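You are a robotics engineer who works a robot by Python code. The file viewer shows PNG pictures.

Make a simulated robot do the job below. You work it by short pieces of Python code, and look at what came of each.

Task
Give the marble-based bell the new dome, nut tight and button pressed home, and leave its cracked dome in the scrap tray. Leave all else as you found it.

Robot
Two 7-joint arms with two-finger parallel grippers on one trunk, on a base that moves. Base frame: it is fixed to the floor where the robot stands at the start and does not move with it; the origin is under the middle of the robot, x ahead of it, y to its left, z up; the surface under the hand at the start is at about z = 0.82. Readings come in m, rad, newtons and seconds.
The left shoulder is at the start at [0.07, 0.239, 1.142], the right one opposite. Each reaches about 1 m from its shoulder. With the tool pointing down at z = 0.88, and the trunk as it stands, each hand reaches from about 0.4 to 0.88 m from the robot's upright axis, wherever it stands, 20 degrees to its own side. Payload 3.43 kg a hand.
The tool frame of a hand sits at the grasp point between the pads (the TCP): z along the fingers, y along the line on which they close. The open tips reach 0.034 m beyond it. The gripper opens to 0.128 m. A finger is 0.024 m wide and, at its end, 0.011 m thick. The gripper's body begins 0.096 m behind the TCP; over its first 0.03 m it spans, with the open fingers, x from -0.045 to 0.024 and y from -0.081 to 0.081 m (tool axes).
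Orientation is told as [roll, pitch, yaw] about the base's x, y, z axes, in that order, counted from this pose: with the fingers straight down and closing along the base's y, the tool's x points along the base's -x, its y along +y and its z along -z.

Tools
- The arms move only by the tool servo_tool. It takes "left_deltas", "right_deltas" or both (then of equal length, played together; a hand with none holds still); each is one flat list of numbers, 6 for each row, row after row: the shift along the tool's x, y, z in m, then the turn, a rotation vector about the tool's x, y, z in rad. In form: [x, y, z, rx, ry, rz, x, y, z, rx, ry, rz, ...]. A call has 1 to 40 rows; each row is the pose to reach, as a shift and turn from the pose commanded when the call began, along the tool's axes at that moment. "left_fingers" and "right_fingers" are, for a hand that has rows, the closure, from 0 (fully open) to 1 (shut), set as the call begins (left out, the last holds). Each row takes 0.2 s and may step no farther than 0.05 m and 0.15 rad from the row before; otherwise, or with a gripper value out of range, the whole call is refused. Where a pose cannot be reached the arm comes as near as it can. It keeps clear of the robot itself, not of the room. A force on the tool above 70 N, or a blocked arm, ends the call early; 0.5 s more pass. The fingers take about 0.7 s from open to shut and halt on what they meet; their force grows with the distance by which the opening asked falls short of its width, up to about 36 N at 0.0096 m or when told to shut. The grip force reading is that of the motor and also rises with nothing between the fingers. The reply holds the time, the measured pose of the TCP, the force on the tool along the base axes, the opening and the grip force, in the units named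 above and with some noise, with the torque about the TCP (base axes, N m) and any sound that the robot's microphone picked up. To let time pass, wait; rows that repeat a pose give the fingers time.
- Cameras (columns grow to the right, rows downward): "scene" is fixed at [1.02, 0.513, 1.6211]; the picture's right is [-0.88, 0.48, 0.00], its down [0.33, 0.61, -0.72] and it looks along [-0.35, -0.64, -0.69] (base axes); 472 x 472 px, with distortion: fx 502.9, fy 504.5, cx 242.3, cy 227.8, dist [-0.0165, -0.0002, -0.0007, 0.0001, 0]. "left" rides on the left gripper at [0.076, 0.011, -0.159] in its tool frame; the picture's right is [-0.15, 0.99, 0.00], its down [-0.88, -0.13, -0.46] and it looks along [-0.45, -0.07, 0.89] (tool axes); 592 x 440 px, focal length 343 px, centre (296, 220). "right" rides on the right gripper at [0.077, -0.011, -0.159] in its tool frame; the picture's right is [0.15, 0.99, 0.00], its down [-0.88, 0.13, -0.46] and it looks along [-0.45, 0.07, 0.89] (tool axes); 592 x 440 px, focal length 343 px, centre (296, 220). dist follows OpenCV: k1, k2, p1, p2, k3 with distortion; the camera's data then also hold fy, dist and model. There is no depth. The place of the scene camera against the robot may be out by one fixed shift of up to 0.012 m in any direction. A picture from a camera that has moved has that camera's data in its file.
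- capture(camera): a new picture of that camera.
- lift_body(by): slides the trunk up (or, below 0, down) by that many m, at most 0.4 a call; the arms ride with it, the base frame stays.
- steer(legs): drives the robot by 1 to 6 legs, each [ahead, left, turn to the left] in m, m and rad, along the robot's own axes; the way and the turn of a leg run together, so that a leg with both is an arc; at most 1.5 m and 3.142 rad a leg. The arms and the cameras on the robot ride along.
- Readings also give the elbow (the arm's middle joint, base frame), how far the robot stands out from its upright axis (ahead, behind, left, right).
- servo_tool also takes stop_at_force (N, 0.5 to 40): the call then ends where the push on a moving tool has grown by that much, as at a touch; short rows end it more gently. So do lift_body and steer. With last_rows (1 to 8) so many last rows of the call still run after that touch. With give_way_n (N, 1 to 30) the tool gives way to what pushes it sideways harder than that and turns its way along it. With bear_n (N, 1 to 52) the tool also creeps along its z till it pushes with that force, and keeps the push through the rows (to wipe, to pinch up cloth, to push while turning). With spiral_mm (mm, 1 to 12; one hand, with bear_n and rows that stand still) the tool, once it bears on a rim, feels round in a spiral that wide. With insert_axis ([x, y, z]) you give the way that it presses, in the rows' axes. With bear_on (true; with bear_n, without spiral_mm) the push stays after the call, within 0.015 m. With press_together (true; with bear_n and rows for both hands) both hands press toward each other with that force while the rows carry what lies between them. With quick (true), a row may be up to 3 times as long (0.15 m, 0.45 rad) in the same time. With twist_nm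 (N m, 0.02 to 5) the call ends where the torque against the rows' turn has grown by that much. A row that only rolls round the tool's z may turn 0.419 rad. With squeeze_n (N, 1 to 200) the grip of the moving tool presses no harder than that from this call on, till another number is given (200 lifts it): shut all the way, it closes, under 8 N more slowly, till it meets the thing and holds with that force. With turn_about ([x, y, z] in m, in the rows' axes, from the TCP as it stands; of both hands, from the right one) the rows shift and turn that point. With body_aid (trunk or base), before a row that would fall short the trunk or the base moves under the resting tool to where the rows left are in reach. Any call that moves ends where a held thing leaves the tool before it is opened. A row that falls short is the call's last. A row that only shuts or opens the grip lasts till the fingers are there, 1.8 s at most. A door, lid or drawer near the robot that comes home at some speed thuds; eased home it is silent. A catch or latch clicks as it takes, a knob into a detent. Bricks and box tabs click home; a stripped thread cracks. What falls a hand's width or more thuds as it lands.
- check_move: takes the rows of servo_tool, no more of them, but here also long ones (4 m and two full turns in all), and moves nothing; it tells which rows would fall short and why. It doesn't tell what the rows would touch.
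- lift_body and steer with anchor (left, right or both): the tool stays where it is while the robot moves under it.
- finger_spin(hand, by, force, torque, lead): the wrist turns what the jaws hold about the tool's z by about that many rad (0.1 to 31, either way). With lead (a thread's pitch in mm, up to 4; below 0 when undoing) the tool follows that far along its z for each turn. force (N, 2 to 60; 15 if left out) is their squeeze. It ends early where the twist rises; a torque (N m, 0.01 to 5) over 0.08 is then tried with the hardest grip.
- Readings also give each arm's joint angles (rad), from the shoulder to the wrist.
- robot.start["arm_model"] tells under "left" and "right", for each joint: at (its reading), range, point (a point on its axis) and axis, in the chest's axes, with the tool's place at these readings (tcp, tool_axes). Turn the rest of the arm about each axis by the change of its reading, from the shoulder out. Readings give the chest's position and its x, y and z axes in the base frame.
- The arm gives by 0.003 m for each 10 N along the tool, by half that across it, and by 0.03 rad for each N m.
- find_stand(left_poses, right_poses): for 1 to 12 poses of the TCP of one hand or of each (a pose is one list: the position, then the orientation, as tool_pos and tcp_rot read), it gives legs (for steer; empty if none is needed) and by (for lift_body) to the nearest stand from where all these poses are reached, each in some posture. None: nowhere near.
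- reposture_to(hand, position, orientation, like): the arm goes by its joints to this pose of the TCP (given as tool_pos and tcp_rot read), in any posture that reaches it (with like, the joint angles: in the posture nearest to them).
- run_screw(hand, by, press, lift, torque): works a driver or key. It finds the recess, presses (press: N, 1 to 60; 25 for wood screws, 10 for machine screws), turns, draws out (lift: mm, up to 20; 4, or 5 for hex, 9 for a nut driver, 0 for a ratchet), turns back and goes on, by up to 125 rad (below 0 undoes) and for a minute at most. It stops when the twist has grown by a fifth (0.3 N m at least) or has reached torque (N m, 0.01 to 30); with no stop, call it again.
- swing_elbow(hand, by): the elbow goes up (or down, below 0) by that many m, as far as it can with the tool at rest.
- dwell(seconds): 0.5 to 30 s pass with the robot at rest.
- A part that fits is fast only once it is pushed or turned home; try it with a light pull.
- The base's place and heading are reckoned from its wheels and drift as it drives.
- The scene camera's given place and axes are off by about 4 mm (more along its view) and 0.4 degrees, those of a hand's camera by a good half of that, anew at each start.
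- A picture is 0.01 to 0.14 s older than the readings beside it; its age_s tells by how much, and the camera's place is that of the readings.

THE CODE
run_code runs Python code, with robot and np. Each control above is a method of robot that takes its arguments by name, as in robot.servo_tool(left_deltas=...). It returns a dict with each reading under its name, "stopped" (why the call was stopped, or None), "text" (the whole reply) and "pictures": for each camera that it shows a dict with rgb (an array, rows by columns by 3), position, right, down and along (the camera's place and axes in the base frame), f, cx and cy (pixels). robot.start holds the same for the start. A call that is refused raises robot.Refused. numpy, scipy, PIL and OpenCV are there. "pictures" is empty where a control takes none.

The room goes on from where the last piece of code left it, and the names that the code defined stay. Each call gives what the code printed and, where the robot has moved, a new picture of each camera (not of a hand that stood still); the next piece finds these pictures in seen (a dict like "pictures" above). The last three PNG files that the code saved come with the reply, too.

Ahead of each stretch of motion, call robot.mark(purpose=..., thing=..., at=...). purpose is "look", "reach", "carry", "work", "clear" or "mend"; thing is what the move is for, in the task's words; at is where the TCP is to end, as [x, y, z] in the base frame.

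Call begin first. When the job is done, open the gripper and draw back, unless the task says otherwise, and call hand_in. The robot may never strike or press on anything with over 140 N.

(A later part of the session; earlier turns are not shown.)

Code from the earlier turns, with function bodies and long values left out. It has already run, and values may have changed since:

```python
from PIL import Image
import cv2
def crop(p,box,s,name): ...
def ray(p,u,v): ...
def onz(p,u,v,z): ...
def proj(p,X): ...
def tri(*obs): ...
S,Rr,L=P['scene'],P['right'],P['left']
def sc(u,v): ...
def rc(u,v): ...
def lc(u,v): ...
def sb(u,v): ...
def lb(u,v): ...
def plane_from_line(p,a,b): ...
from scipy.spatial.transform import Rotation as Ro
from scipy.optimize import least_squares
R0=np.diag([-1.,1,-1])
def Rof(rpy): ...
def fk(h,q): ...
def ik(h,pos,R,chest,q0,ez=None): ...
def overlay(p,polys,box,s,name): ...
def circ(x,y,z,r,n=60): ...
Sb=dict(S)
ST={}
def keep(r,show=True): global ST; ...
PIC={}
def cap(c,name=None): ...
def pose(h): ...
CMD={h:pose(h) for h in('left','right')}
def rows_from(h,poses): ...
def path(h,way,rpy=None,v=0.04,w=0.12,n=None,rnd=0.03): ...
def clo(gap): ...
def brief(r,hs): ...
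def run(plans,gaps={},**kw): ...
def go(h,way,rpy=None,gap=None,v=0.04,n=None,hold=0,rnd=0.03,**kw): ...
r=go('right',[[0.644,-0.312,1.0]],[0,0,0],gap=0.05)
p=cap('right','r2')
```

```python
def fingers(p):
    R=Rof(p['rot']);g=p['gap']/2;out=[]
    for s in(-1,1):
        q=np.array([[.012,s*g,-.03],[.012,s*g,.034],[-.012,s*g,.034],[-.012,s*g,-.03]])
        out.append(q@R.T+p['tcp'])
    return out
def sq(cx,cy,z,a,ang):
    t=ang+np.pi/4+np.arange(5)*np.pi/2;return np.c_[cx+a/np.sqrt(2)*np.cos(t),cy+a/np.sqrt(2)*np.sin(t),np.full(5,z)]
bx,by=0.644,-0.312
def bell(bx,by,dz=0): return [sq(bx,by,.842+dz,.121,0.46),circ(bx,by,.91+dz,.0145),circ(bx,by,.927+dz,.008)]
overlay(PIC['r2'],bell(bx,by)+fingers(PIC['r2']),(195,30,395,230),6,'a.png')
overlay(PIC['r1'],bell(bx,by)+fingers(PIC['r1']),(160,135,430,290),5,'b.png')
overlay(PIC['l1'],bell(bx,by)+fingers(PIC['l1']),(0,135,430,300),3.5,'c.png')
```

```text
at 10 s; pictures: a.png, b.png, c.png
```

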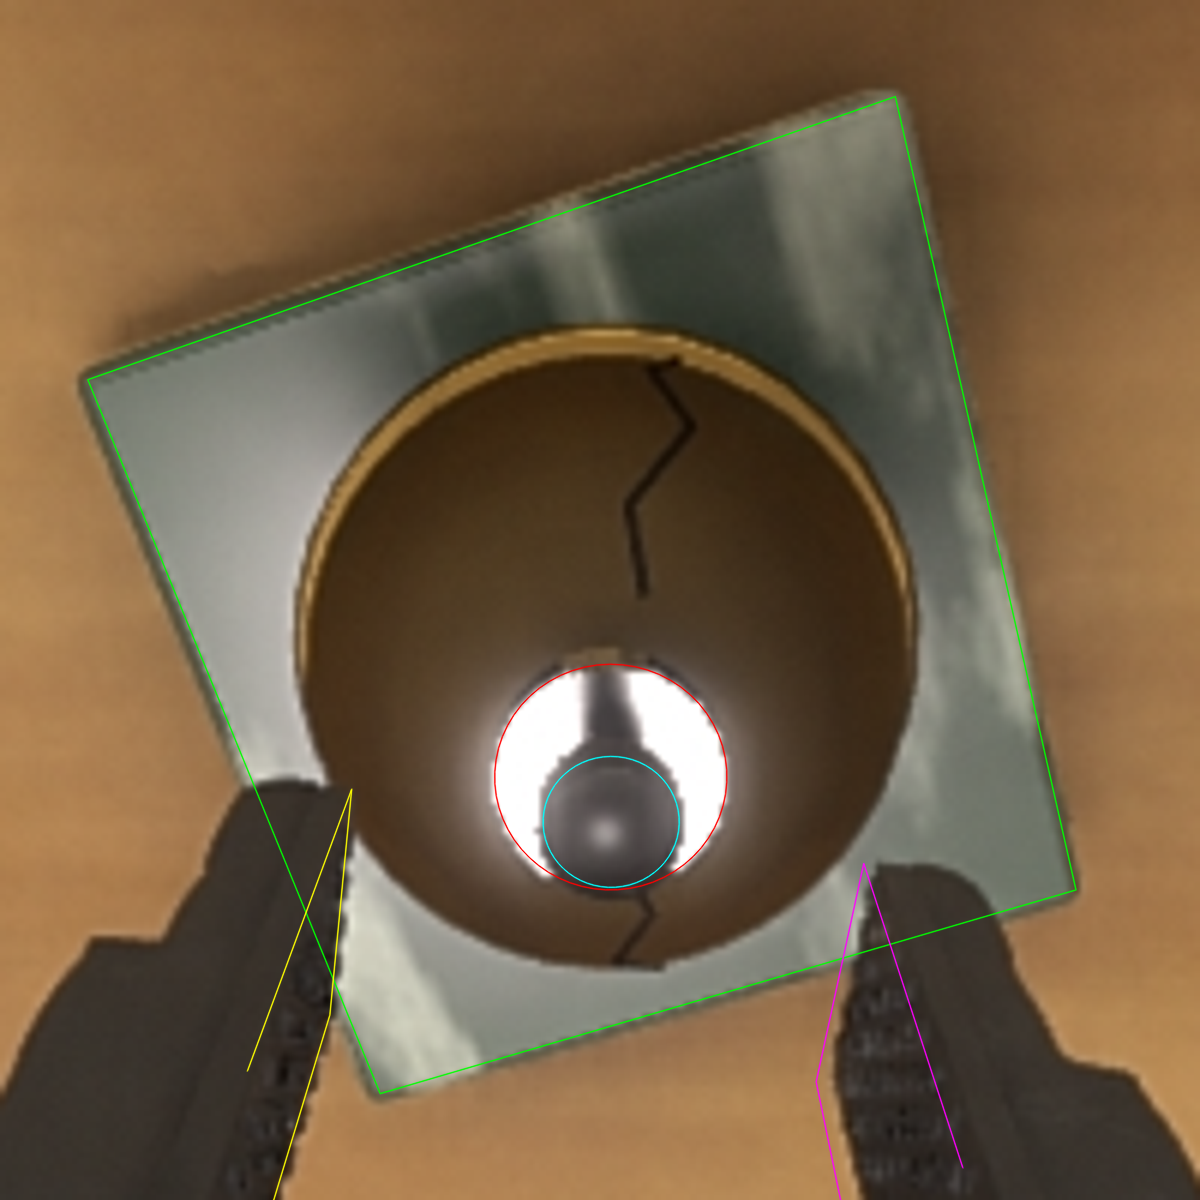

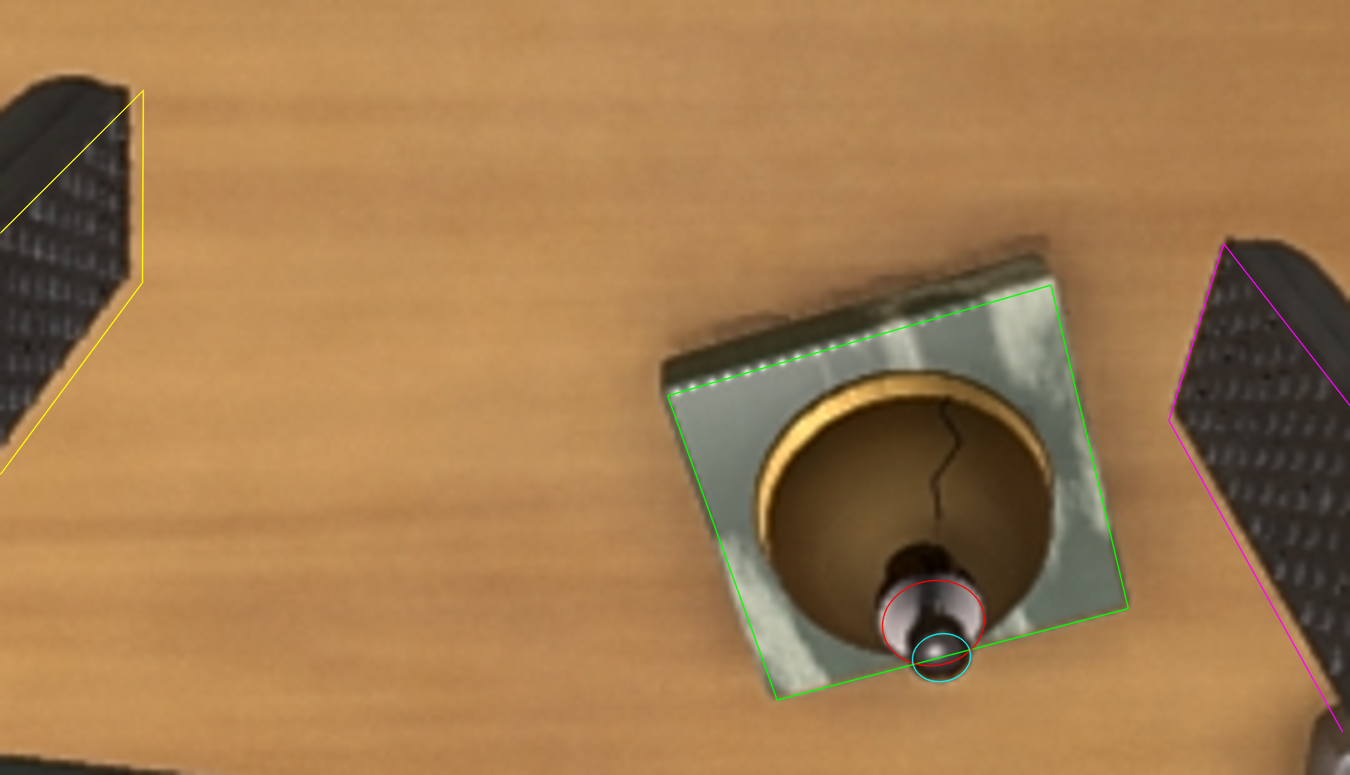

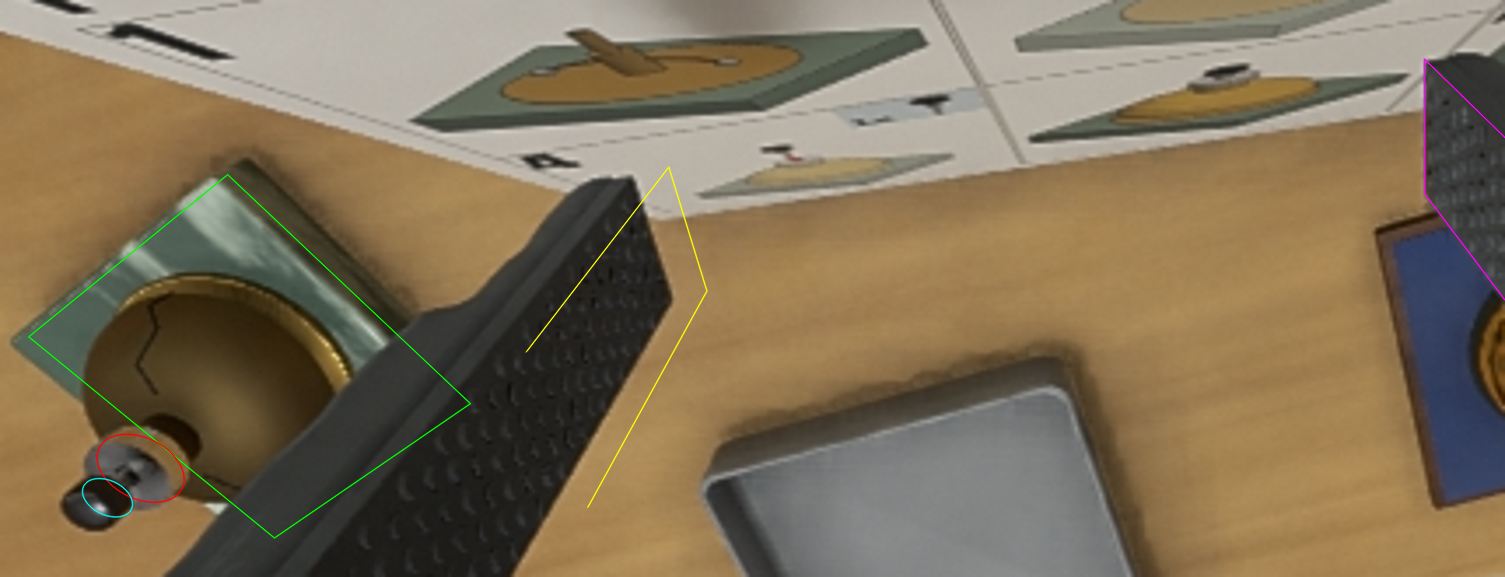

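```python
def grid(p,box,s,name,step=10,gam=1.0):
    a=(255*(p['rgb']/255.)**gam).astype(np.uint8)
    im=np.array(Image.fromarray(a).crop(box).resize((int((box[2]-box[0])*s),int((box[3]-box[1])*s)),Image.BICUBIC))
    Image.fromarray(im).save(name);return im
def tiles(items,name,half=14,s=10,cols=4,gam=0.7):
    T=[]
    for p,u,v in items:
        a=(255*(p['rgb']/255.)**gam).astype(np.uint8)
        M=np.array([[1/s,0,u-half],[0,1/s,v-half]])
        im=cv2.warpAffine(a,M,(2*half*s,2*half*s),flags=cv2.INTER_CUBIC|cv2.WARP_INVERSE_MAP)
        c=half*s
        cv2.drawMarker(im,(c,c),(0,255,0),cv2.MARKER_CROSS,14,1)
        cv2.putText(im,f"{u:.1f},{v:.1f}",(4,14),0,0.45,(255,255,0),1);im[0]=255;im[:,0]=255
        T.append(im)
    while len(T)%cols:T.append(np.zeros_like(T[0]))
    Image.fromarray(np.vstack([np.hstack(T[i:i+cols]) for i in range(0,len(T),cols)])).save(name)
r1,r2,l1=PIC['r1'],PIC['r2'],PIC['l1']
FR=[(185.2,152.2),(185.3,190),(405,182.2),(394.3,216.5),(47,300.5),(170,313.5),(445,342.5),(549.5,353.5)]
FL=[(180.5,185.2),(191.5,220.3),(406.5,151.5),(406.7,190.3),(11,376.5),(126.5,364),(429.5,331),(565,316.5)]
tiles([(r1,*f) for f in FR]+[(l1,*f) for f in FL],'a.png',half=18,s=8)
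C2=[(344.3,45.5),(374.3,178.3),(258,212.5),(208,92.8)]
C1=[(370.3,190.5),(385.5,256.3),(314.8,274.5),(292,213.3)]
CL=[(63,185.7),(3,232.3),(70.3,179.8)]
tiles([(r2,*f) for f in C2]+[(r1,*f) for f in C1]+[(l1,*f) for f in CL],'b.png')
```

```text
at 10 s; pictures: a.png, b.png
```

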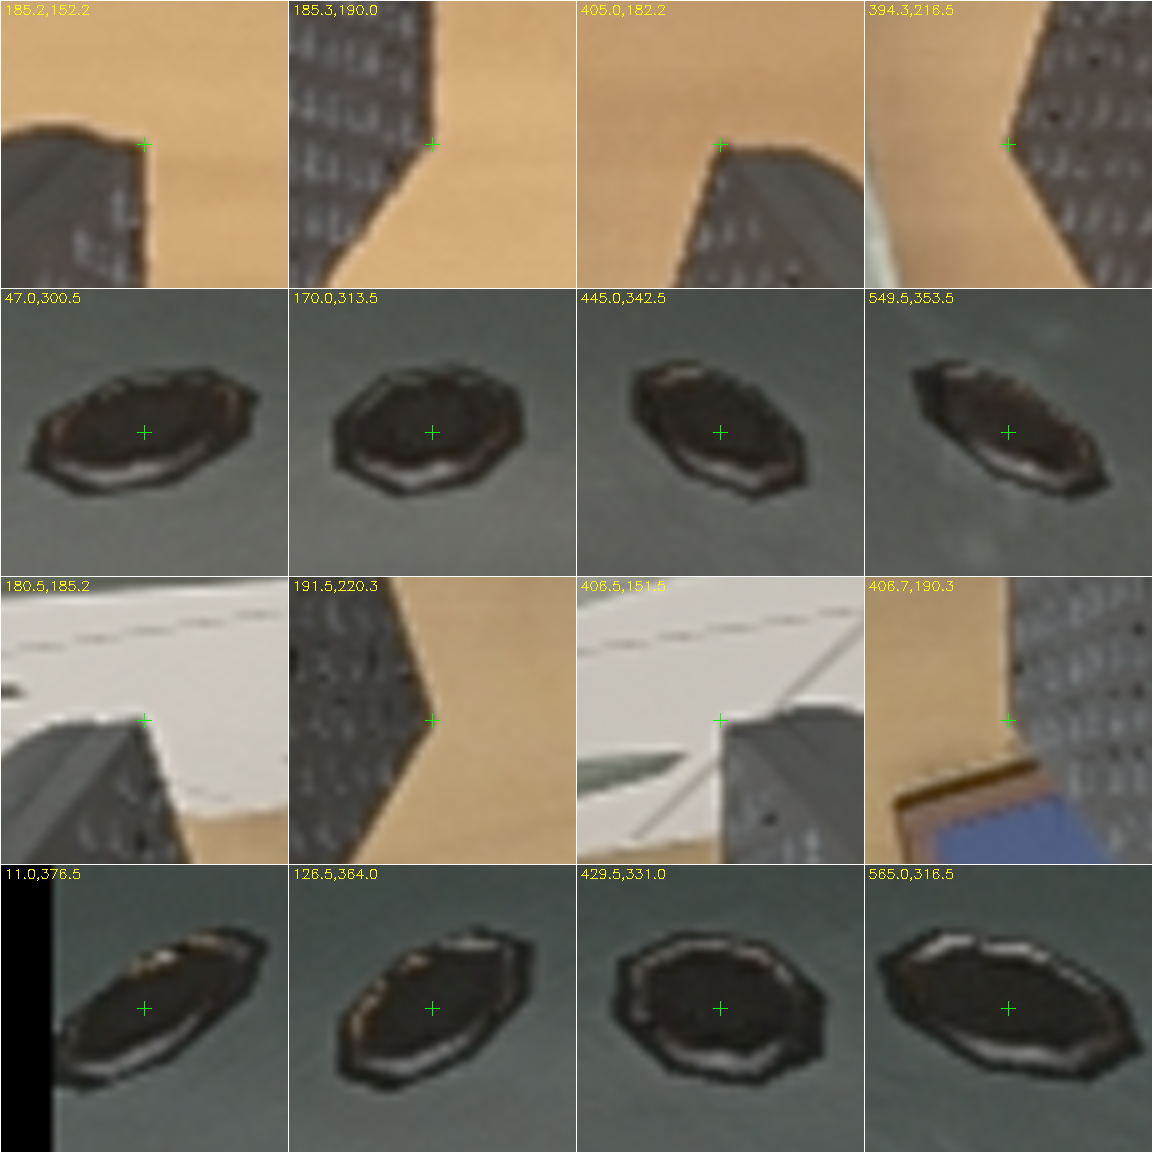

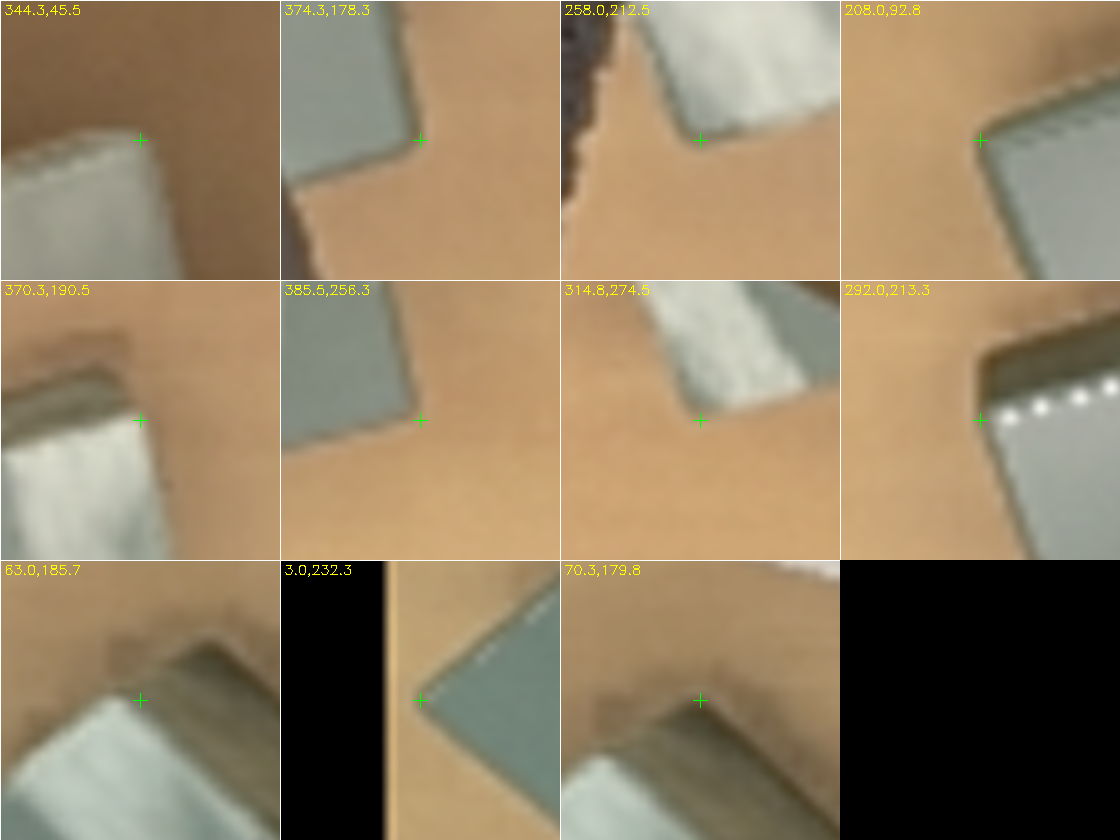

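```python
FL[3]=(406.8,192.0);FL[2]=(406.6,152.3);FR[2]=(404.7,182.4)
C2=[(345.2,45.0),(374.7,178.9),(257.3,213.8),(207.4,92.8)]
C1=[(370.5,189.7),(385.5,256.3),(314.5,274.7),(292,213.3)]
CL=[(60.8,185.0),(2.3,232.3),(70.3,179.8)]
def camtool(p):
    R=Rof(p['rot']);Rc=np.array([p['right'],p['down'],p['along']]).T
    return R.T@(p['position']-p['tcp']),Ro.from_matrix(R.T@Rc).as_matrix()
for k in('r1','r2','l1'): print(k,camtool(PIC[k])[0],Ro.from_matrix(camtool(PIC[k])[1]).as_rotvec())
def fix(p,c):
    q=dict(p);Rc=np.array([p['right'],p['down'],p['along']]).T
    q['position']=np.array(p['position'])+Rc@c[:3]
    Rn=Rc@Ro.from_rotvec(c[3:6]).as_matrix()
    q['right'],q['down'],q['along']=Rn.T;return q
# noise of the readings
for h in('right','left'):
    ps=[cap(h) for i in range(8)]
    print(h,np.mean([p['tcp'] for p in ps],0),np.std([p['tcp'] for p in ps],0),np.std([p['rot'] for p in ps],0),np.std([p['position'] for p in ps],0),np.std([p['along'] for p in ps],0))
    print(np.mean([camtool(p)[0] for p in ps],0),np.std([camtool(p)[0] for p in ps],0))
    PIC[h+'_many']=ps
```

```text
r1 [ 0.0756 -0.0107 -0.1589] [-0.3885 -0.3366  1.3957]
r2 [ 0.0753 -0.0094 -0.1583] [-0.39   -0.337   1.3925]
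l1 [ 0.0752  0.0098 -0.1592] [-0.3476 -0.407   1.6832]
right [ 0.6435 -0.3142  1.0011] [0. 0. 0.] [0. 0. 0.] [0. 0. 0.] [0. 0. 0.]
[ 0.0753 -0.0094 -0.1583] [0. 0. 0.]
left [0.5215 0.0272 1.1008] [0. 0. 0.] [0. 0. 0.] [0. 0. 0.] [0. 0. 0.]
[ 0.075   0.0102 -0.1587] [0. 0. 0.]
at 10 s; pictures: none, as the robot has not moved
```

```python
print(robot.capture(camera='right')['text'])
def withpose(p,h,st):
    p=dict(p);p['tcp']=np.array(st[h+'_tool_pos']);p['rot']=np.array(st[h+'_tcp_rot']);p['gap']=st[h+'_finger_gap'];return p
PIC['r0']=withpose(Rr,'right',robot.start);PIC['l0']=withpose(L,'left',robot.start);PIC['l2']=PIC['left_many'][0]
def mount(h):
    ps=[v for k,v in PIC.items() if k[0]==h[0] and isinstance(v,dict)]
    t=np.mean([camtool(p)[0] for p in ps],0);R=Ro.from_matrix([camtool(p)[1] for p in ps]).mean().as_matrix()
    return dict(position=t,right=R[:,0],down=R[:,1],along=R[:,2],f=343.,cx=296.,cy=220.)
MT={h:mount(h) for h in('left','right')};print(MT)
def res(x):
    cr,cl=x[:6],x[6:12];sx,sy1,sy2,sz,gx,fw,fz=x[12:19];bx,by,bz,a,ang,th=x[19:25]
    g=.064+gx
    T=np.array([[fw,-g,fz],[-fw,-g,fz],[fw,g,fz],[-fw,g,fz],[sx,-sy2,sz],[sx,-sy1,sz],[sx,sy1,sz],[sx,sy2,sz]])
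    r=[*((proj(fix(MT['right'],cr),T)-.5-FR).ravel()/.4),*((proj(fix(MT['left'],cl),T)-.5-FL).ravel()/.4)]
    Q=sq(bx,by,bz,a,ang)[[1,0,3,2]]
    r+=[*((proj(fix(r2,cr),Q)-.5-C2).ravel()/.5),*((proj(fix(r1,cr),Q)-.5-C1).ravel()/.5)]
    r+=[*((proj(fix(l1,cl),[Q[0],Q[3],Q[0]-[0,0,th]])-.5-CL).ravel()/.7)]
    for c in(cr,cl): r+=[*(c[:3]/[.0025,.0025,.004]),*(c[3:]/.004)]
    r+=[(fz-.034)/.0005,(fw-.012)/.001,gx/.002]
    return np.array(r)
x0=np.r_[np.zeros(12),.024,.03,.05,-.1,0,.012,.034,.644,-.312,.842,.122,.46,.02]
s=least_squares(res,x0,x_scale=1e-3);x=s.x
sd=np.sqrt(np.diag(np.linalg.inv(s.jac.T@s.jac)))
print(x[:6],x[6:12],x[12:19],x[19:],sep='\n');print(sd);print(s.fun.round(1))
CAL={'right':x[:6].copy(),'left':x[6:12].copy()};BX,BY,BZ,BA,BANG,BTH=x[19:]
def F(p,h):
    q=fix(p,CAL[h]);q['cx']=p['cx']-.5;q['cy']=p['cy']-.5;return q
```

```text
taken
{'left': {'position': array([ 0.0753,  0.0102, -0.1589]), 'right': array([-0.1482,  0.989 ,  0.0014]), 'down': array([-0.8804, -0.1313, -0.4558]), 'along': array([-0.4505, -0.0688,  0.8901]), 'f': 343.0, 'cx': 296.0, 'cy': 220.0}, 'right': {'position': array([ 0.0754, -0.0101, -0.1584]), 'right': array([0.1474, 0.9891, 0.0012]), 'down': array([-0.8804,  0.1317, -0.4557]), 'along': array([-0.4508,  0.0661,  0.8902]), 'f': 343.0, 'cx': 296.0, 'cy': 220.0}}
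[-0.0009  0.0004 -0.0016  0.0003  0.0018  0.0064]
[ 0.0018 -0.0012  0.0055  0.0036  0.0017  0.0003]
[ 0.0235  0.0293  0.0534 -0.1063  0.0013  0.0118  0.0339]
[ 0.6454 -0.3109  0.841   0.1242  0.4539  0.0199]
[0.0002 0.0005 0.0025 0.0019 0.0011 0.0009 0.0003 0.0005 0.0024 0.002
 0.0012 0.0008 0.0007 0.0006 0.001  0.0018 0.0008 0.0002 0.0005 0.001
 0.0003 0.0024 0.0005 0.0024 0.0017]
[ 0.3 -0.2  0.2 -0.7 -0.  -0.5 -0.6  0.8  0.4  0.2 -0.6  0.  -0.5 -0.1
  0.6 -0.  -0.5 -0.2  0.6  1.   0.5  0.9  0.3 -1.3  0.8 -0.1 -0.7 -0.
 -0.7  0.3  0.5 -0.3 -0.5  0.2  0.7  0.7  0.1 -0.3  1.   0.3 -0.7  0.7
  0.4 -0.5 -0.7  0.2 -0.3 -1.1  0.2 -0.3 -1.1  0.2 -0.4 -0.6 -0.3  0.2
 -0.4  0.1  0.5  1.6  0.7 -0.5  1.4  0.9  0.4  0.1 -0.1 -0.2  0.7]
at 10 s; pictures: none, as the robot has not moved
```

```python
rings=[(.891,.011),(.901,.015),(.911,.015),(.919,.0083),(.929,.0083)]
Pl=[circ(BX,BY,z,r) for z,r in rings]
def bright(p,g=.6): q=dict(p);q['rgb']=(255*(p['rgb']/255.)**g).astype(np.uint8);return q
def avg(ps): q=dict(ps[0]);q['rgb']=np.mean([p['rgb'] for p in ps],0).astype(np.uint8);return q
overlay(bright(F(l1,'left')),Pl,(10,243,66,293),18,'a.png')
overlay(bright(F(r2,'right')),Pl,(268,130,324,186),16,'b.png')
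grid(avg(PIC['left_many']),(10,243,66,293),18,'c.png',gam=.6);
```

```text
at 10 s; pictures: a.png, b.png, c.png
```

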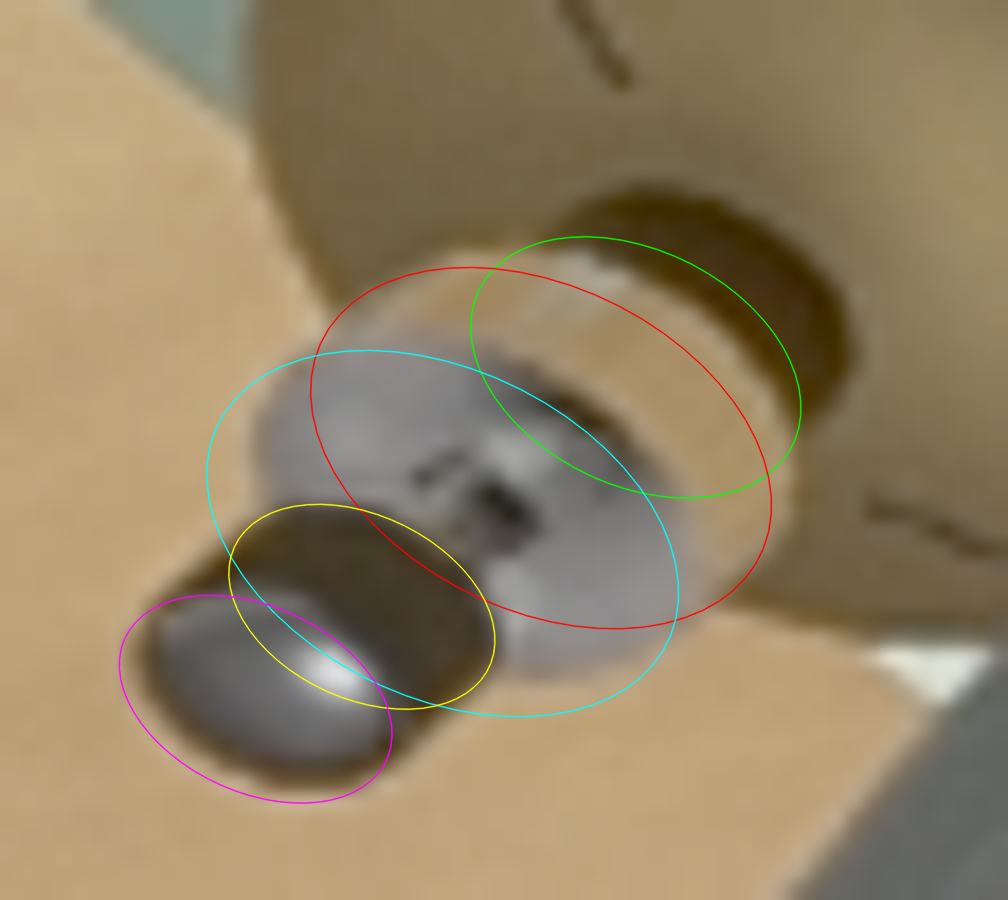

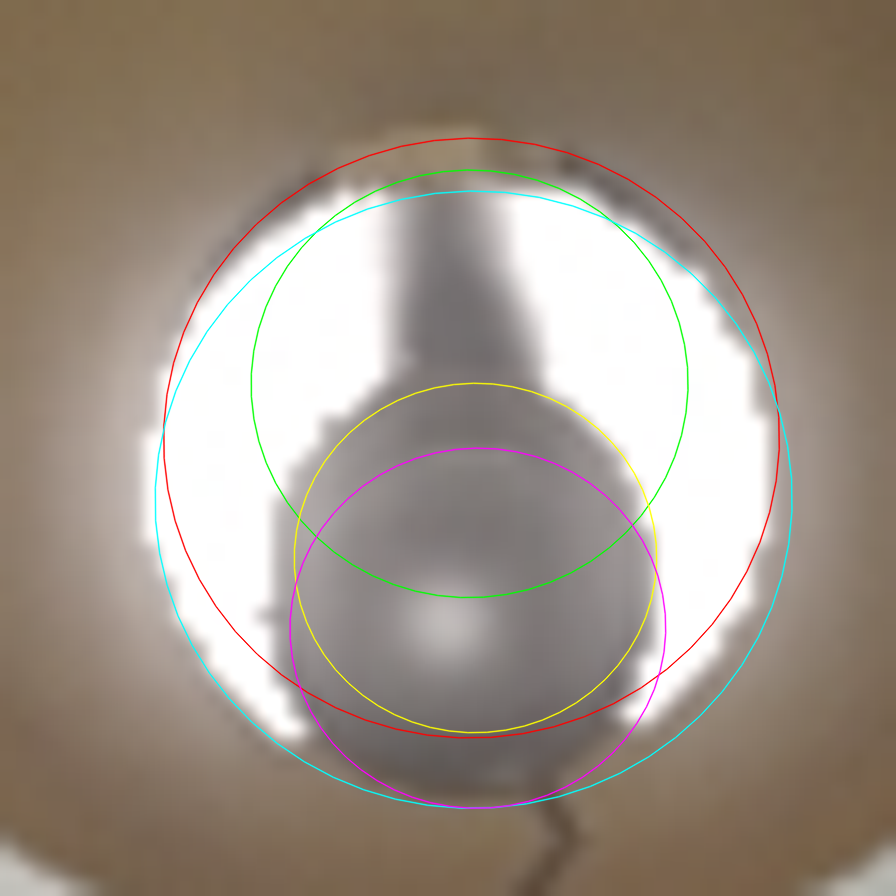

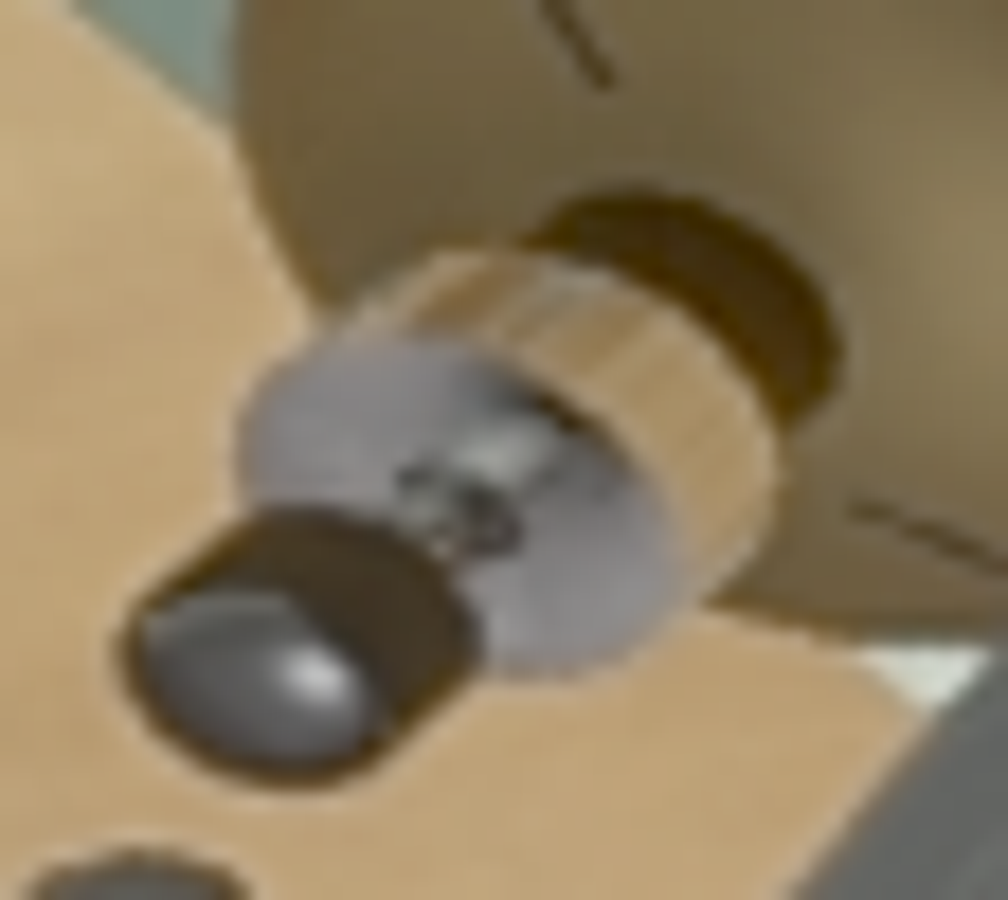

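```python
BX,BY=0.645,-0.3116
robot.mark(purpose="reach",thing="the bell's button",at=[BX,BY,0.950])
# best estimate of the present pose: mean of the reading and the camera's place
def campose(h,p):
    m=MT[h];Rm=np.array([m['right'],m['down'],m['along']]).T
    R=Ro.from_matrix(np.array([p['right'],p['down'],p['along']]).T@Rm.T).as_matrix()
    return np.array(p['position'])-R@m['position'],R
def rpy(R): return Ro.from_matrix(R@R0.T).as_euler('xyz')
pc,Rc=campose('right',r2);print(pc,rpy(Rc))
CMD['right']=((pc+pose('right')[0])/2,Ro.from_matrix([Rc,pose('right')[1]]).mean().as_matrix())
r=go('right',[[BX,BY,0.950]],[0,0,0],gap=0.03,v=0.016)
p=PIC['r3']=withpose(r['pictures']['right'],'right',r) if r['pictures'].get('right') else cap('right','r3')
pc,Rc=campose('right',p);print(pc,rpy(Rc))
rings=[(.886,.011),(.8985,.015),(.9085,.015),(.9185,.0083),(.928,.0083)]
overlay(bright(F(p,'right')),[circ(BX,BY,z,r_) for z,r_ in rings],(246,130,346,230),9,'a.png')
```

```text
[ 0.6437 -0.3134  1.0011] [0.0024 0.0023 0.0035]
t: 11.3
right_tool_pos: [0.6439, -0.3101, 0.9494]
right_tcp_rot: [-0.002, -0.001, -0.006]
right_wrist_force: [0.7, -0.4, -0.4]
right_wrist_torque: [-0.01, 0.02, 0.0]
right_finger_gap: 0.0303
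right_finger_force: 0.0
right_elbow: [0.4857, -0.6044, 1.2502]
right joints allow a turn about the tool's z of: [4.887, -1.047]
chest position: [0.026, -0.1999, 1.2806]
[ 0.6431 -0.3101  0.9505] [-0.0036 -0.0005 -0.0075]
at 11 s; pictures: scene, right, a.png
```

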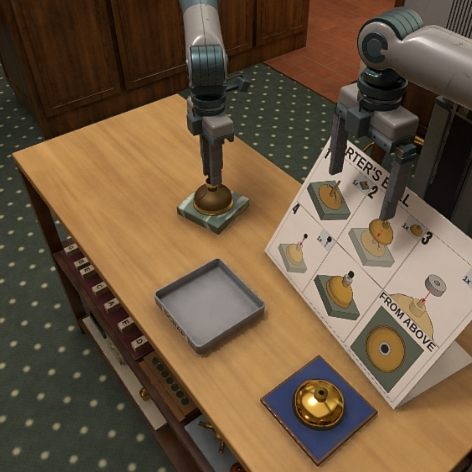

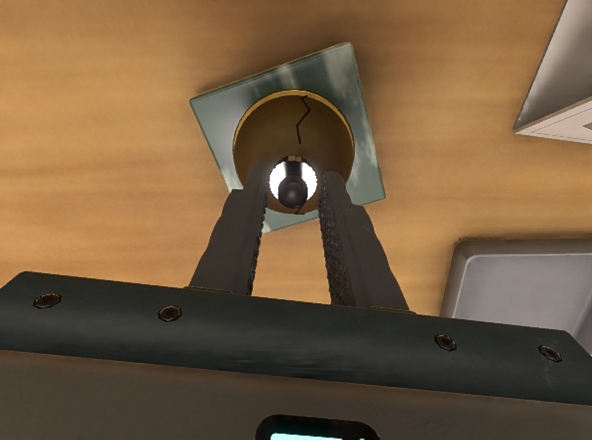

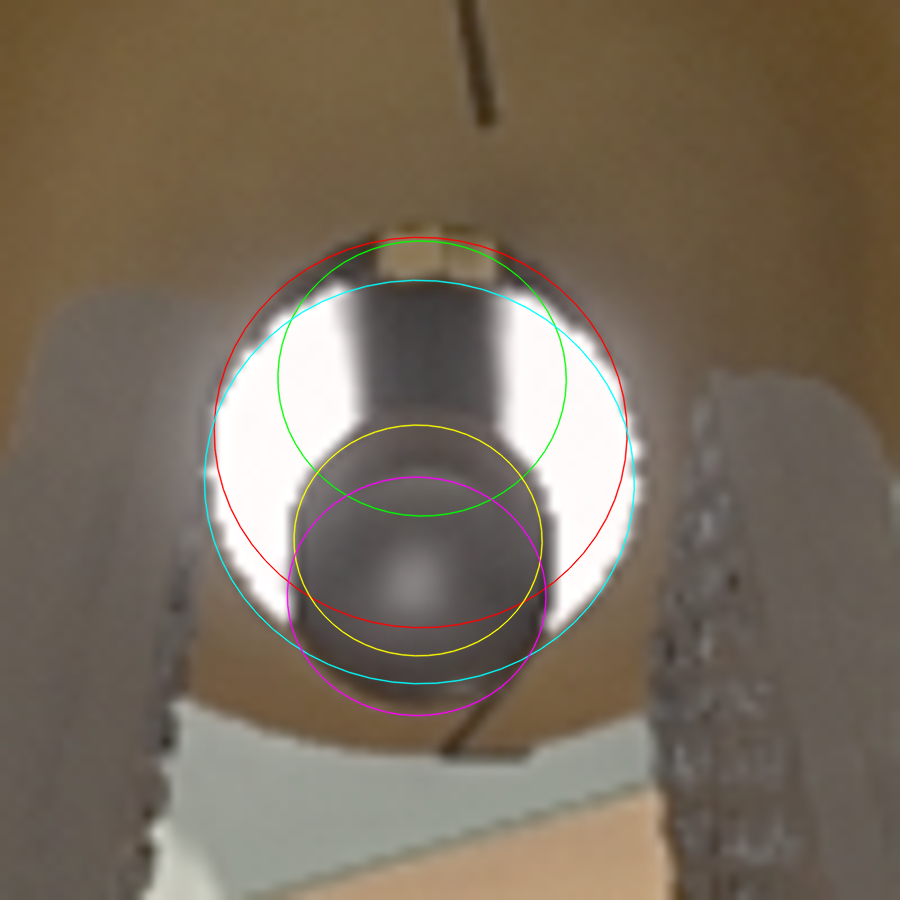

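```python
def rel(h,d): return CMD[h][0]+np.array(d,float)
r=go('right',[rel('right',[.001,-.0009,0])],gap=0,n=1,hold=5,squeeze_n=22)
PIC['r4']=withpose(r['pictures']['right'],'right',r)
BTN_CMD=CMD['right'];print(campose('right',PIC['r4'])[0])
robot.mark(purpose="work",thing="the bell's button",at=[BX,BY,1.0])
r=go('right',[rel('right',[0,0,.015])],n=8,stop_at_force=8)
PIC['r5']=withpose(r['pictures']['right'],'right',r)
crop(r['pictures']['scene'],(165,135,265,245),9,'a.png')
crop(cap('left','l3'),(0,170,140,320),7,'b.png')
```

```text
t: 12.5
right_tool_pos: [0.6456, -0.3116, 0.95]
right_tcp_rot: [-0.005, 0.003, -0.004]
right_wrist_force: [-2.7, 1.4, 0.2]
right_mean force: [-1.29, 0.92, 0.25]
right_wrist_torque: [0.01, 0.03, -0.01]
right_finger_gap: 0.0165
right_finger_force: 21.2
right_elbow: [0.4857, -0.6044, 1.2502]
right joints allow a turn about the tool's z of: [4.887, -1.047]
chest position: [0.0257, -0.1996, 1.2806]
Traceback (most recent call last):
  File "code15", line 4, in <module>
    PIC['r4']=withpose(r['pictures']['right'],'right',r)
                       ~~~~~~~~~~~~~^^^^^^^^^
KeyError: 'right'
at 13 s; pictures: scene, right
```

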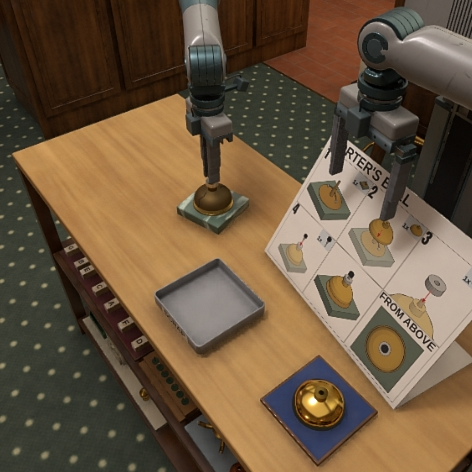

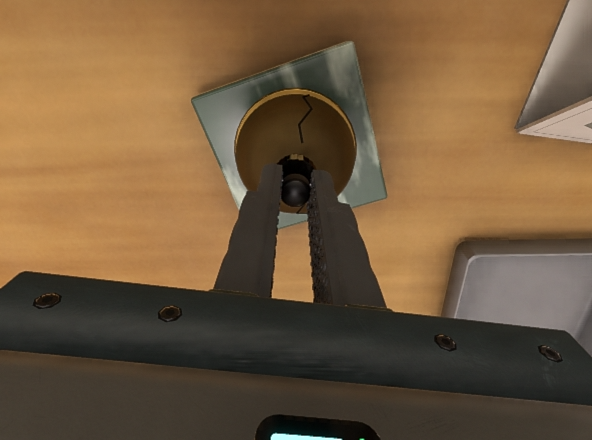

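```python
cap('right','r4');BTN_CMD=CMD['right'];print(campose('right',PIC['r4'])[0])
robot.mark(purpose="work",thing="the bell's button",at=[BX,BY,1.0])
r=go('right',[rel('right',[0,0,.015])],n=8,stop_at_force=8)
cap('right','r5')
crop(cap('scene'),(165,135,265,245),9,'a.png')
crop(cap('left','l3'),(0,170,140,320),7,'b.png')
```

```text
[ 0.645  -0.3112  0.9502]
t: 14.4
right_tool_pos: [0.6456, -0.3108, 0.9645]
right_tcp_rot: [-0.005, 0.001, -0.008]
right_wrist_force: [0.0, 0.1, -0.5]
right_wrist_torque: [-0.01, 0.0, 0.0]
right_finger_gap: 0.0165
right_finger_force: 21.1
right_elbow: [0.488, -0.6039, 1.2633]
right joints allow a turn about the tool's z of: [4.887, -1.047]
chest position: [0.0261, -0.1999, 1.2806]
heard: pop
at 14 s; pictures: scene, right, a.png, b.png
```

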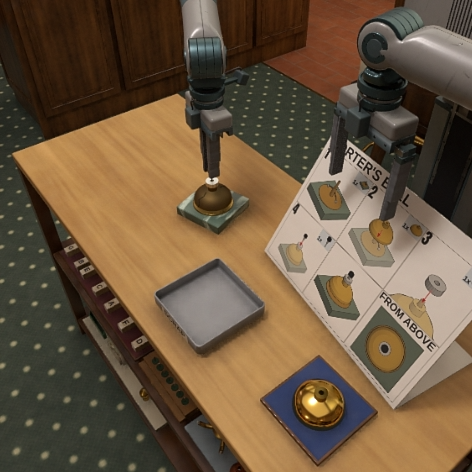

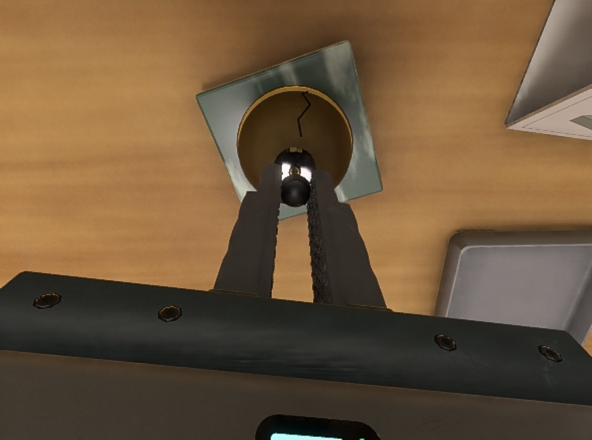

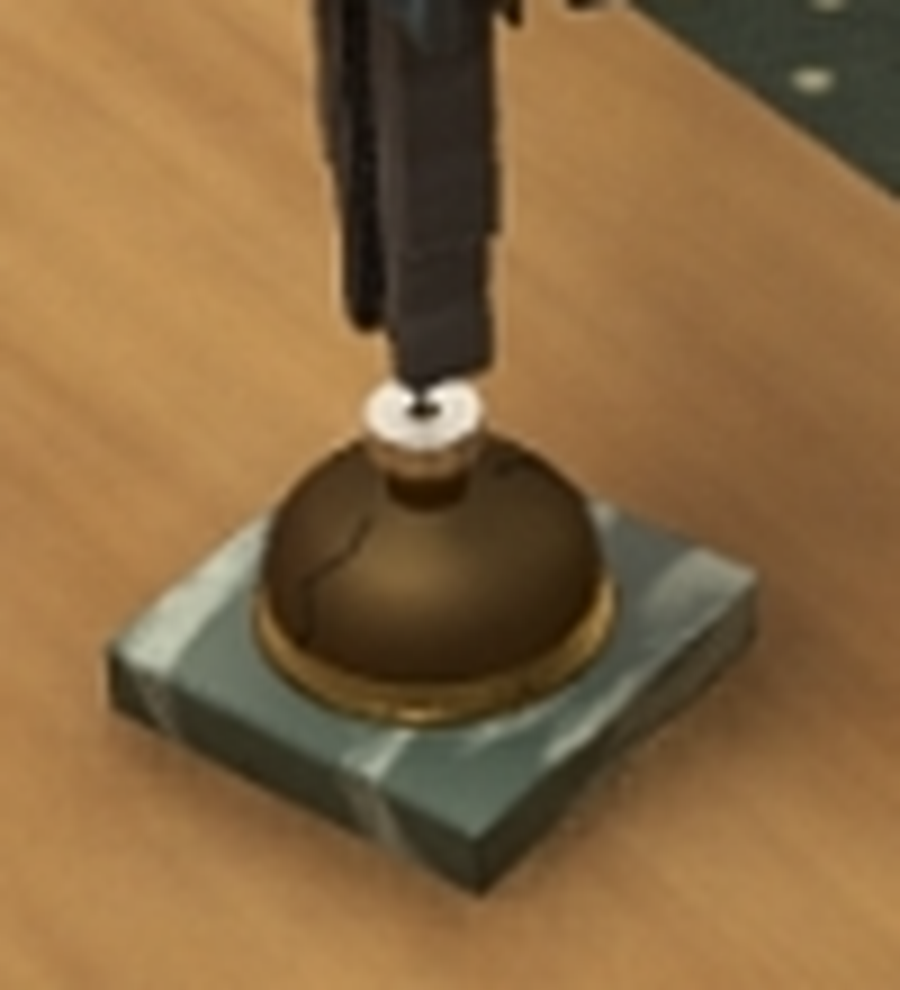

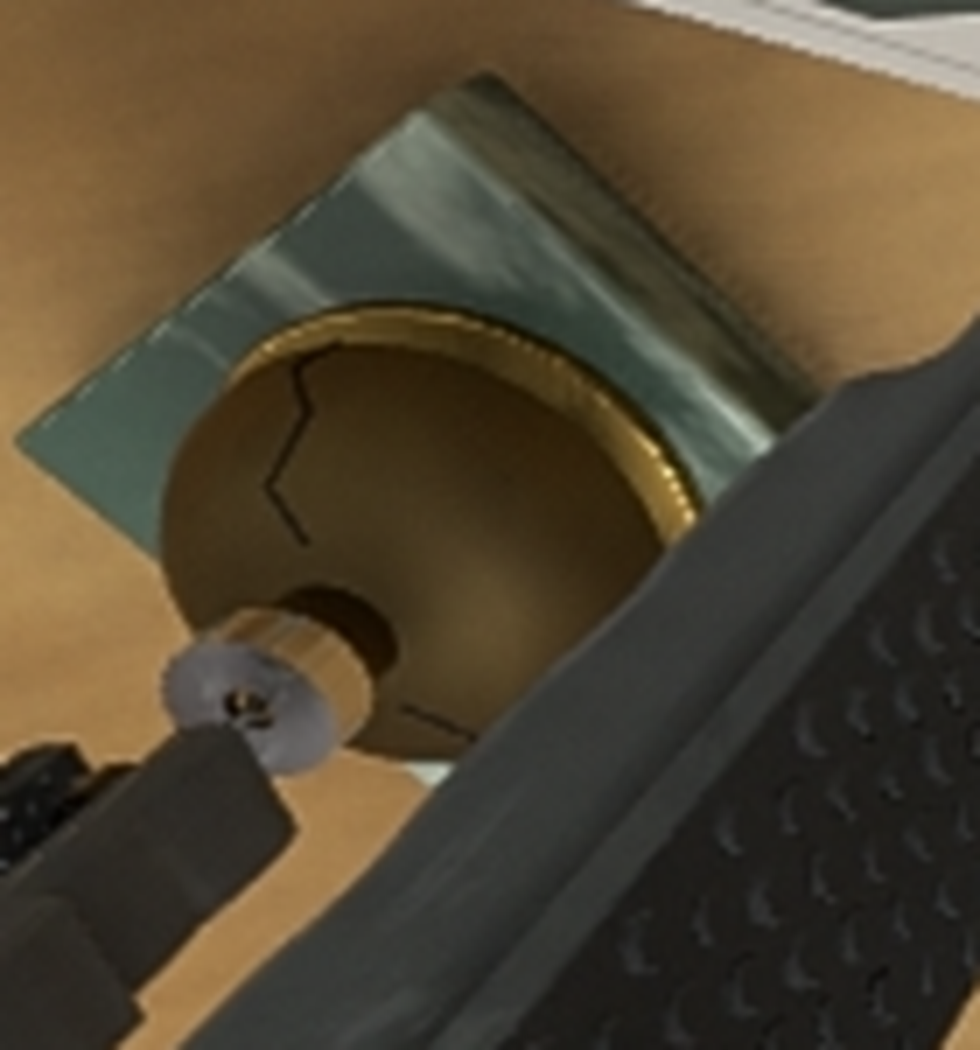

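```python
pc,Rc=campose('left',PIC['l3']);pc2,Rc2=campose('left',PIC['l2'])
CMD['left']=(np.mean([pc,pc2,pose('left')[0],PIC['l2']['tcp']],0),Ro.from_matrix([Rc,Rc2,pose('left')[1]]).mean().as_matrix())
robot.mark(purpose="carry",thing="the bell's button",at=[BX,BY,0.99])
r=go('right',[rel('right',[0,0,.022])],n=3)
cap('right','r6');cap('left','l4')
grid(PIC['l4'],(0,235,80,315),12,'a.png',gam=.7)
grid(cap('scene','s2'),(180,140,245,215),12,'b.png',gam=.7)
grid(PIC['r6'],(256,130,336,215),11,'c.png',gam=.7);
```

```text
t: 15.3
right_tool_pos: [0.6479, -0.3107, 0.9858]
right_tcp_rot: [-0.003, 0.003, -0.005]
right_wrist_force: [0.2, -0.4, 0.4]
right_wrist_torque: [0.02, 0.01, 0.03]
right_finger_gap: 0.0165
right_finger_force: 21.3
right_elbow: [0.4883, -0.6061, 1.2738]
right joints allow a turn about the tool's z of: [4.887, -1.047]
chest position: [0.026, -0.1999, 1.2806]
at 15 s; pictures: scene, right, a.png, b.png, c.png
```

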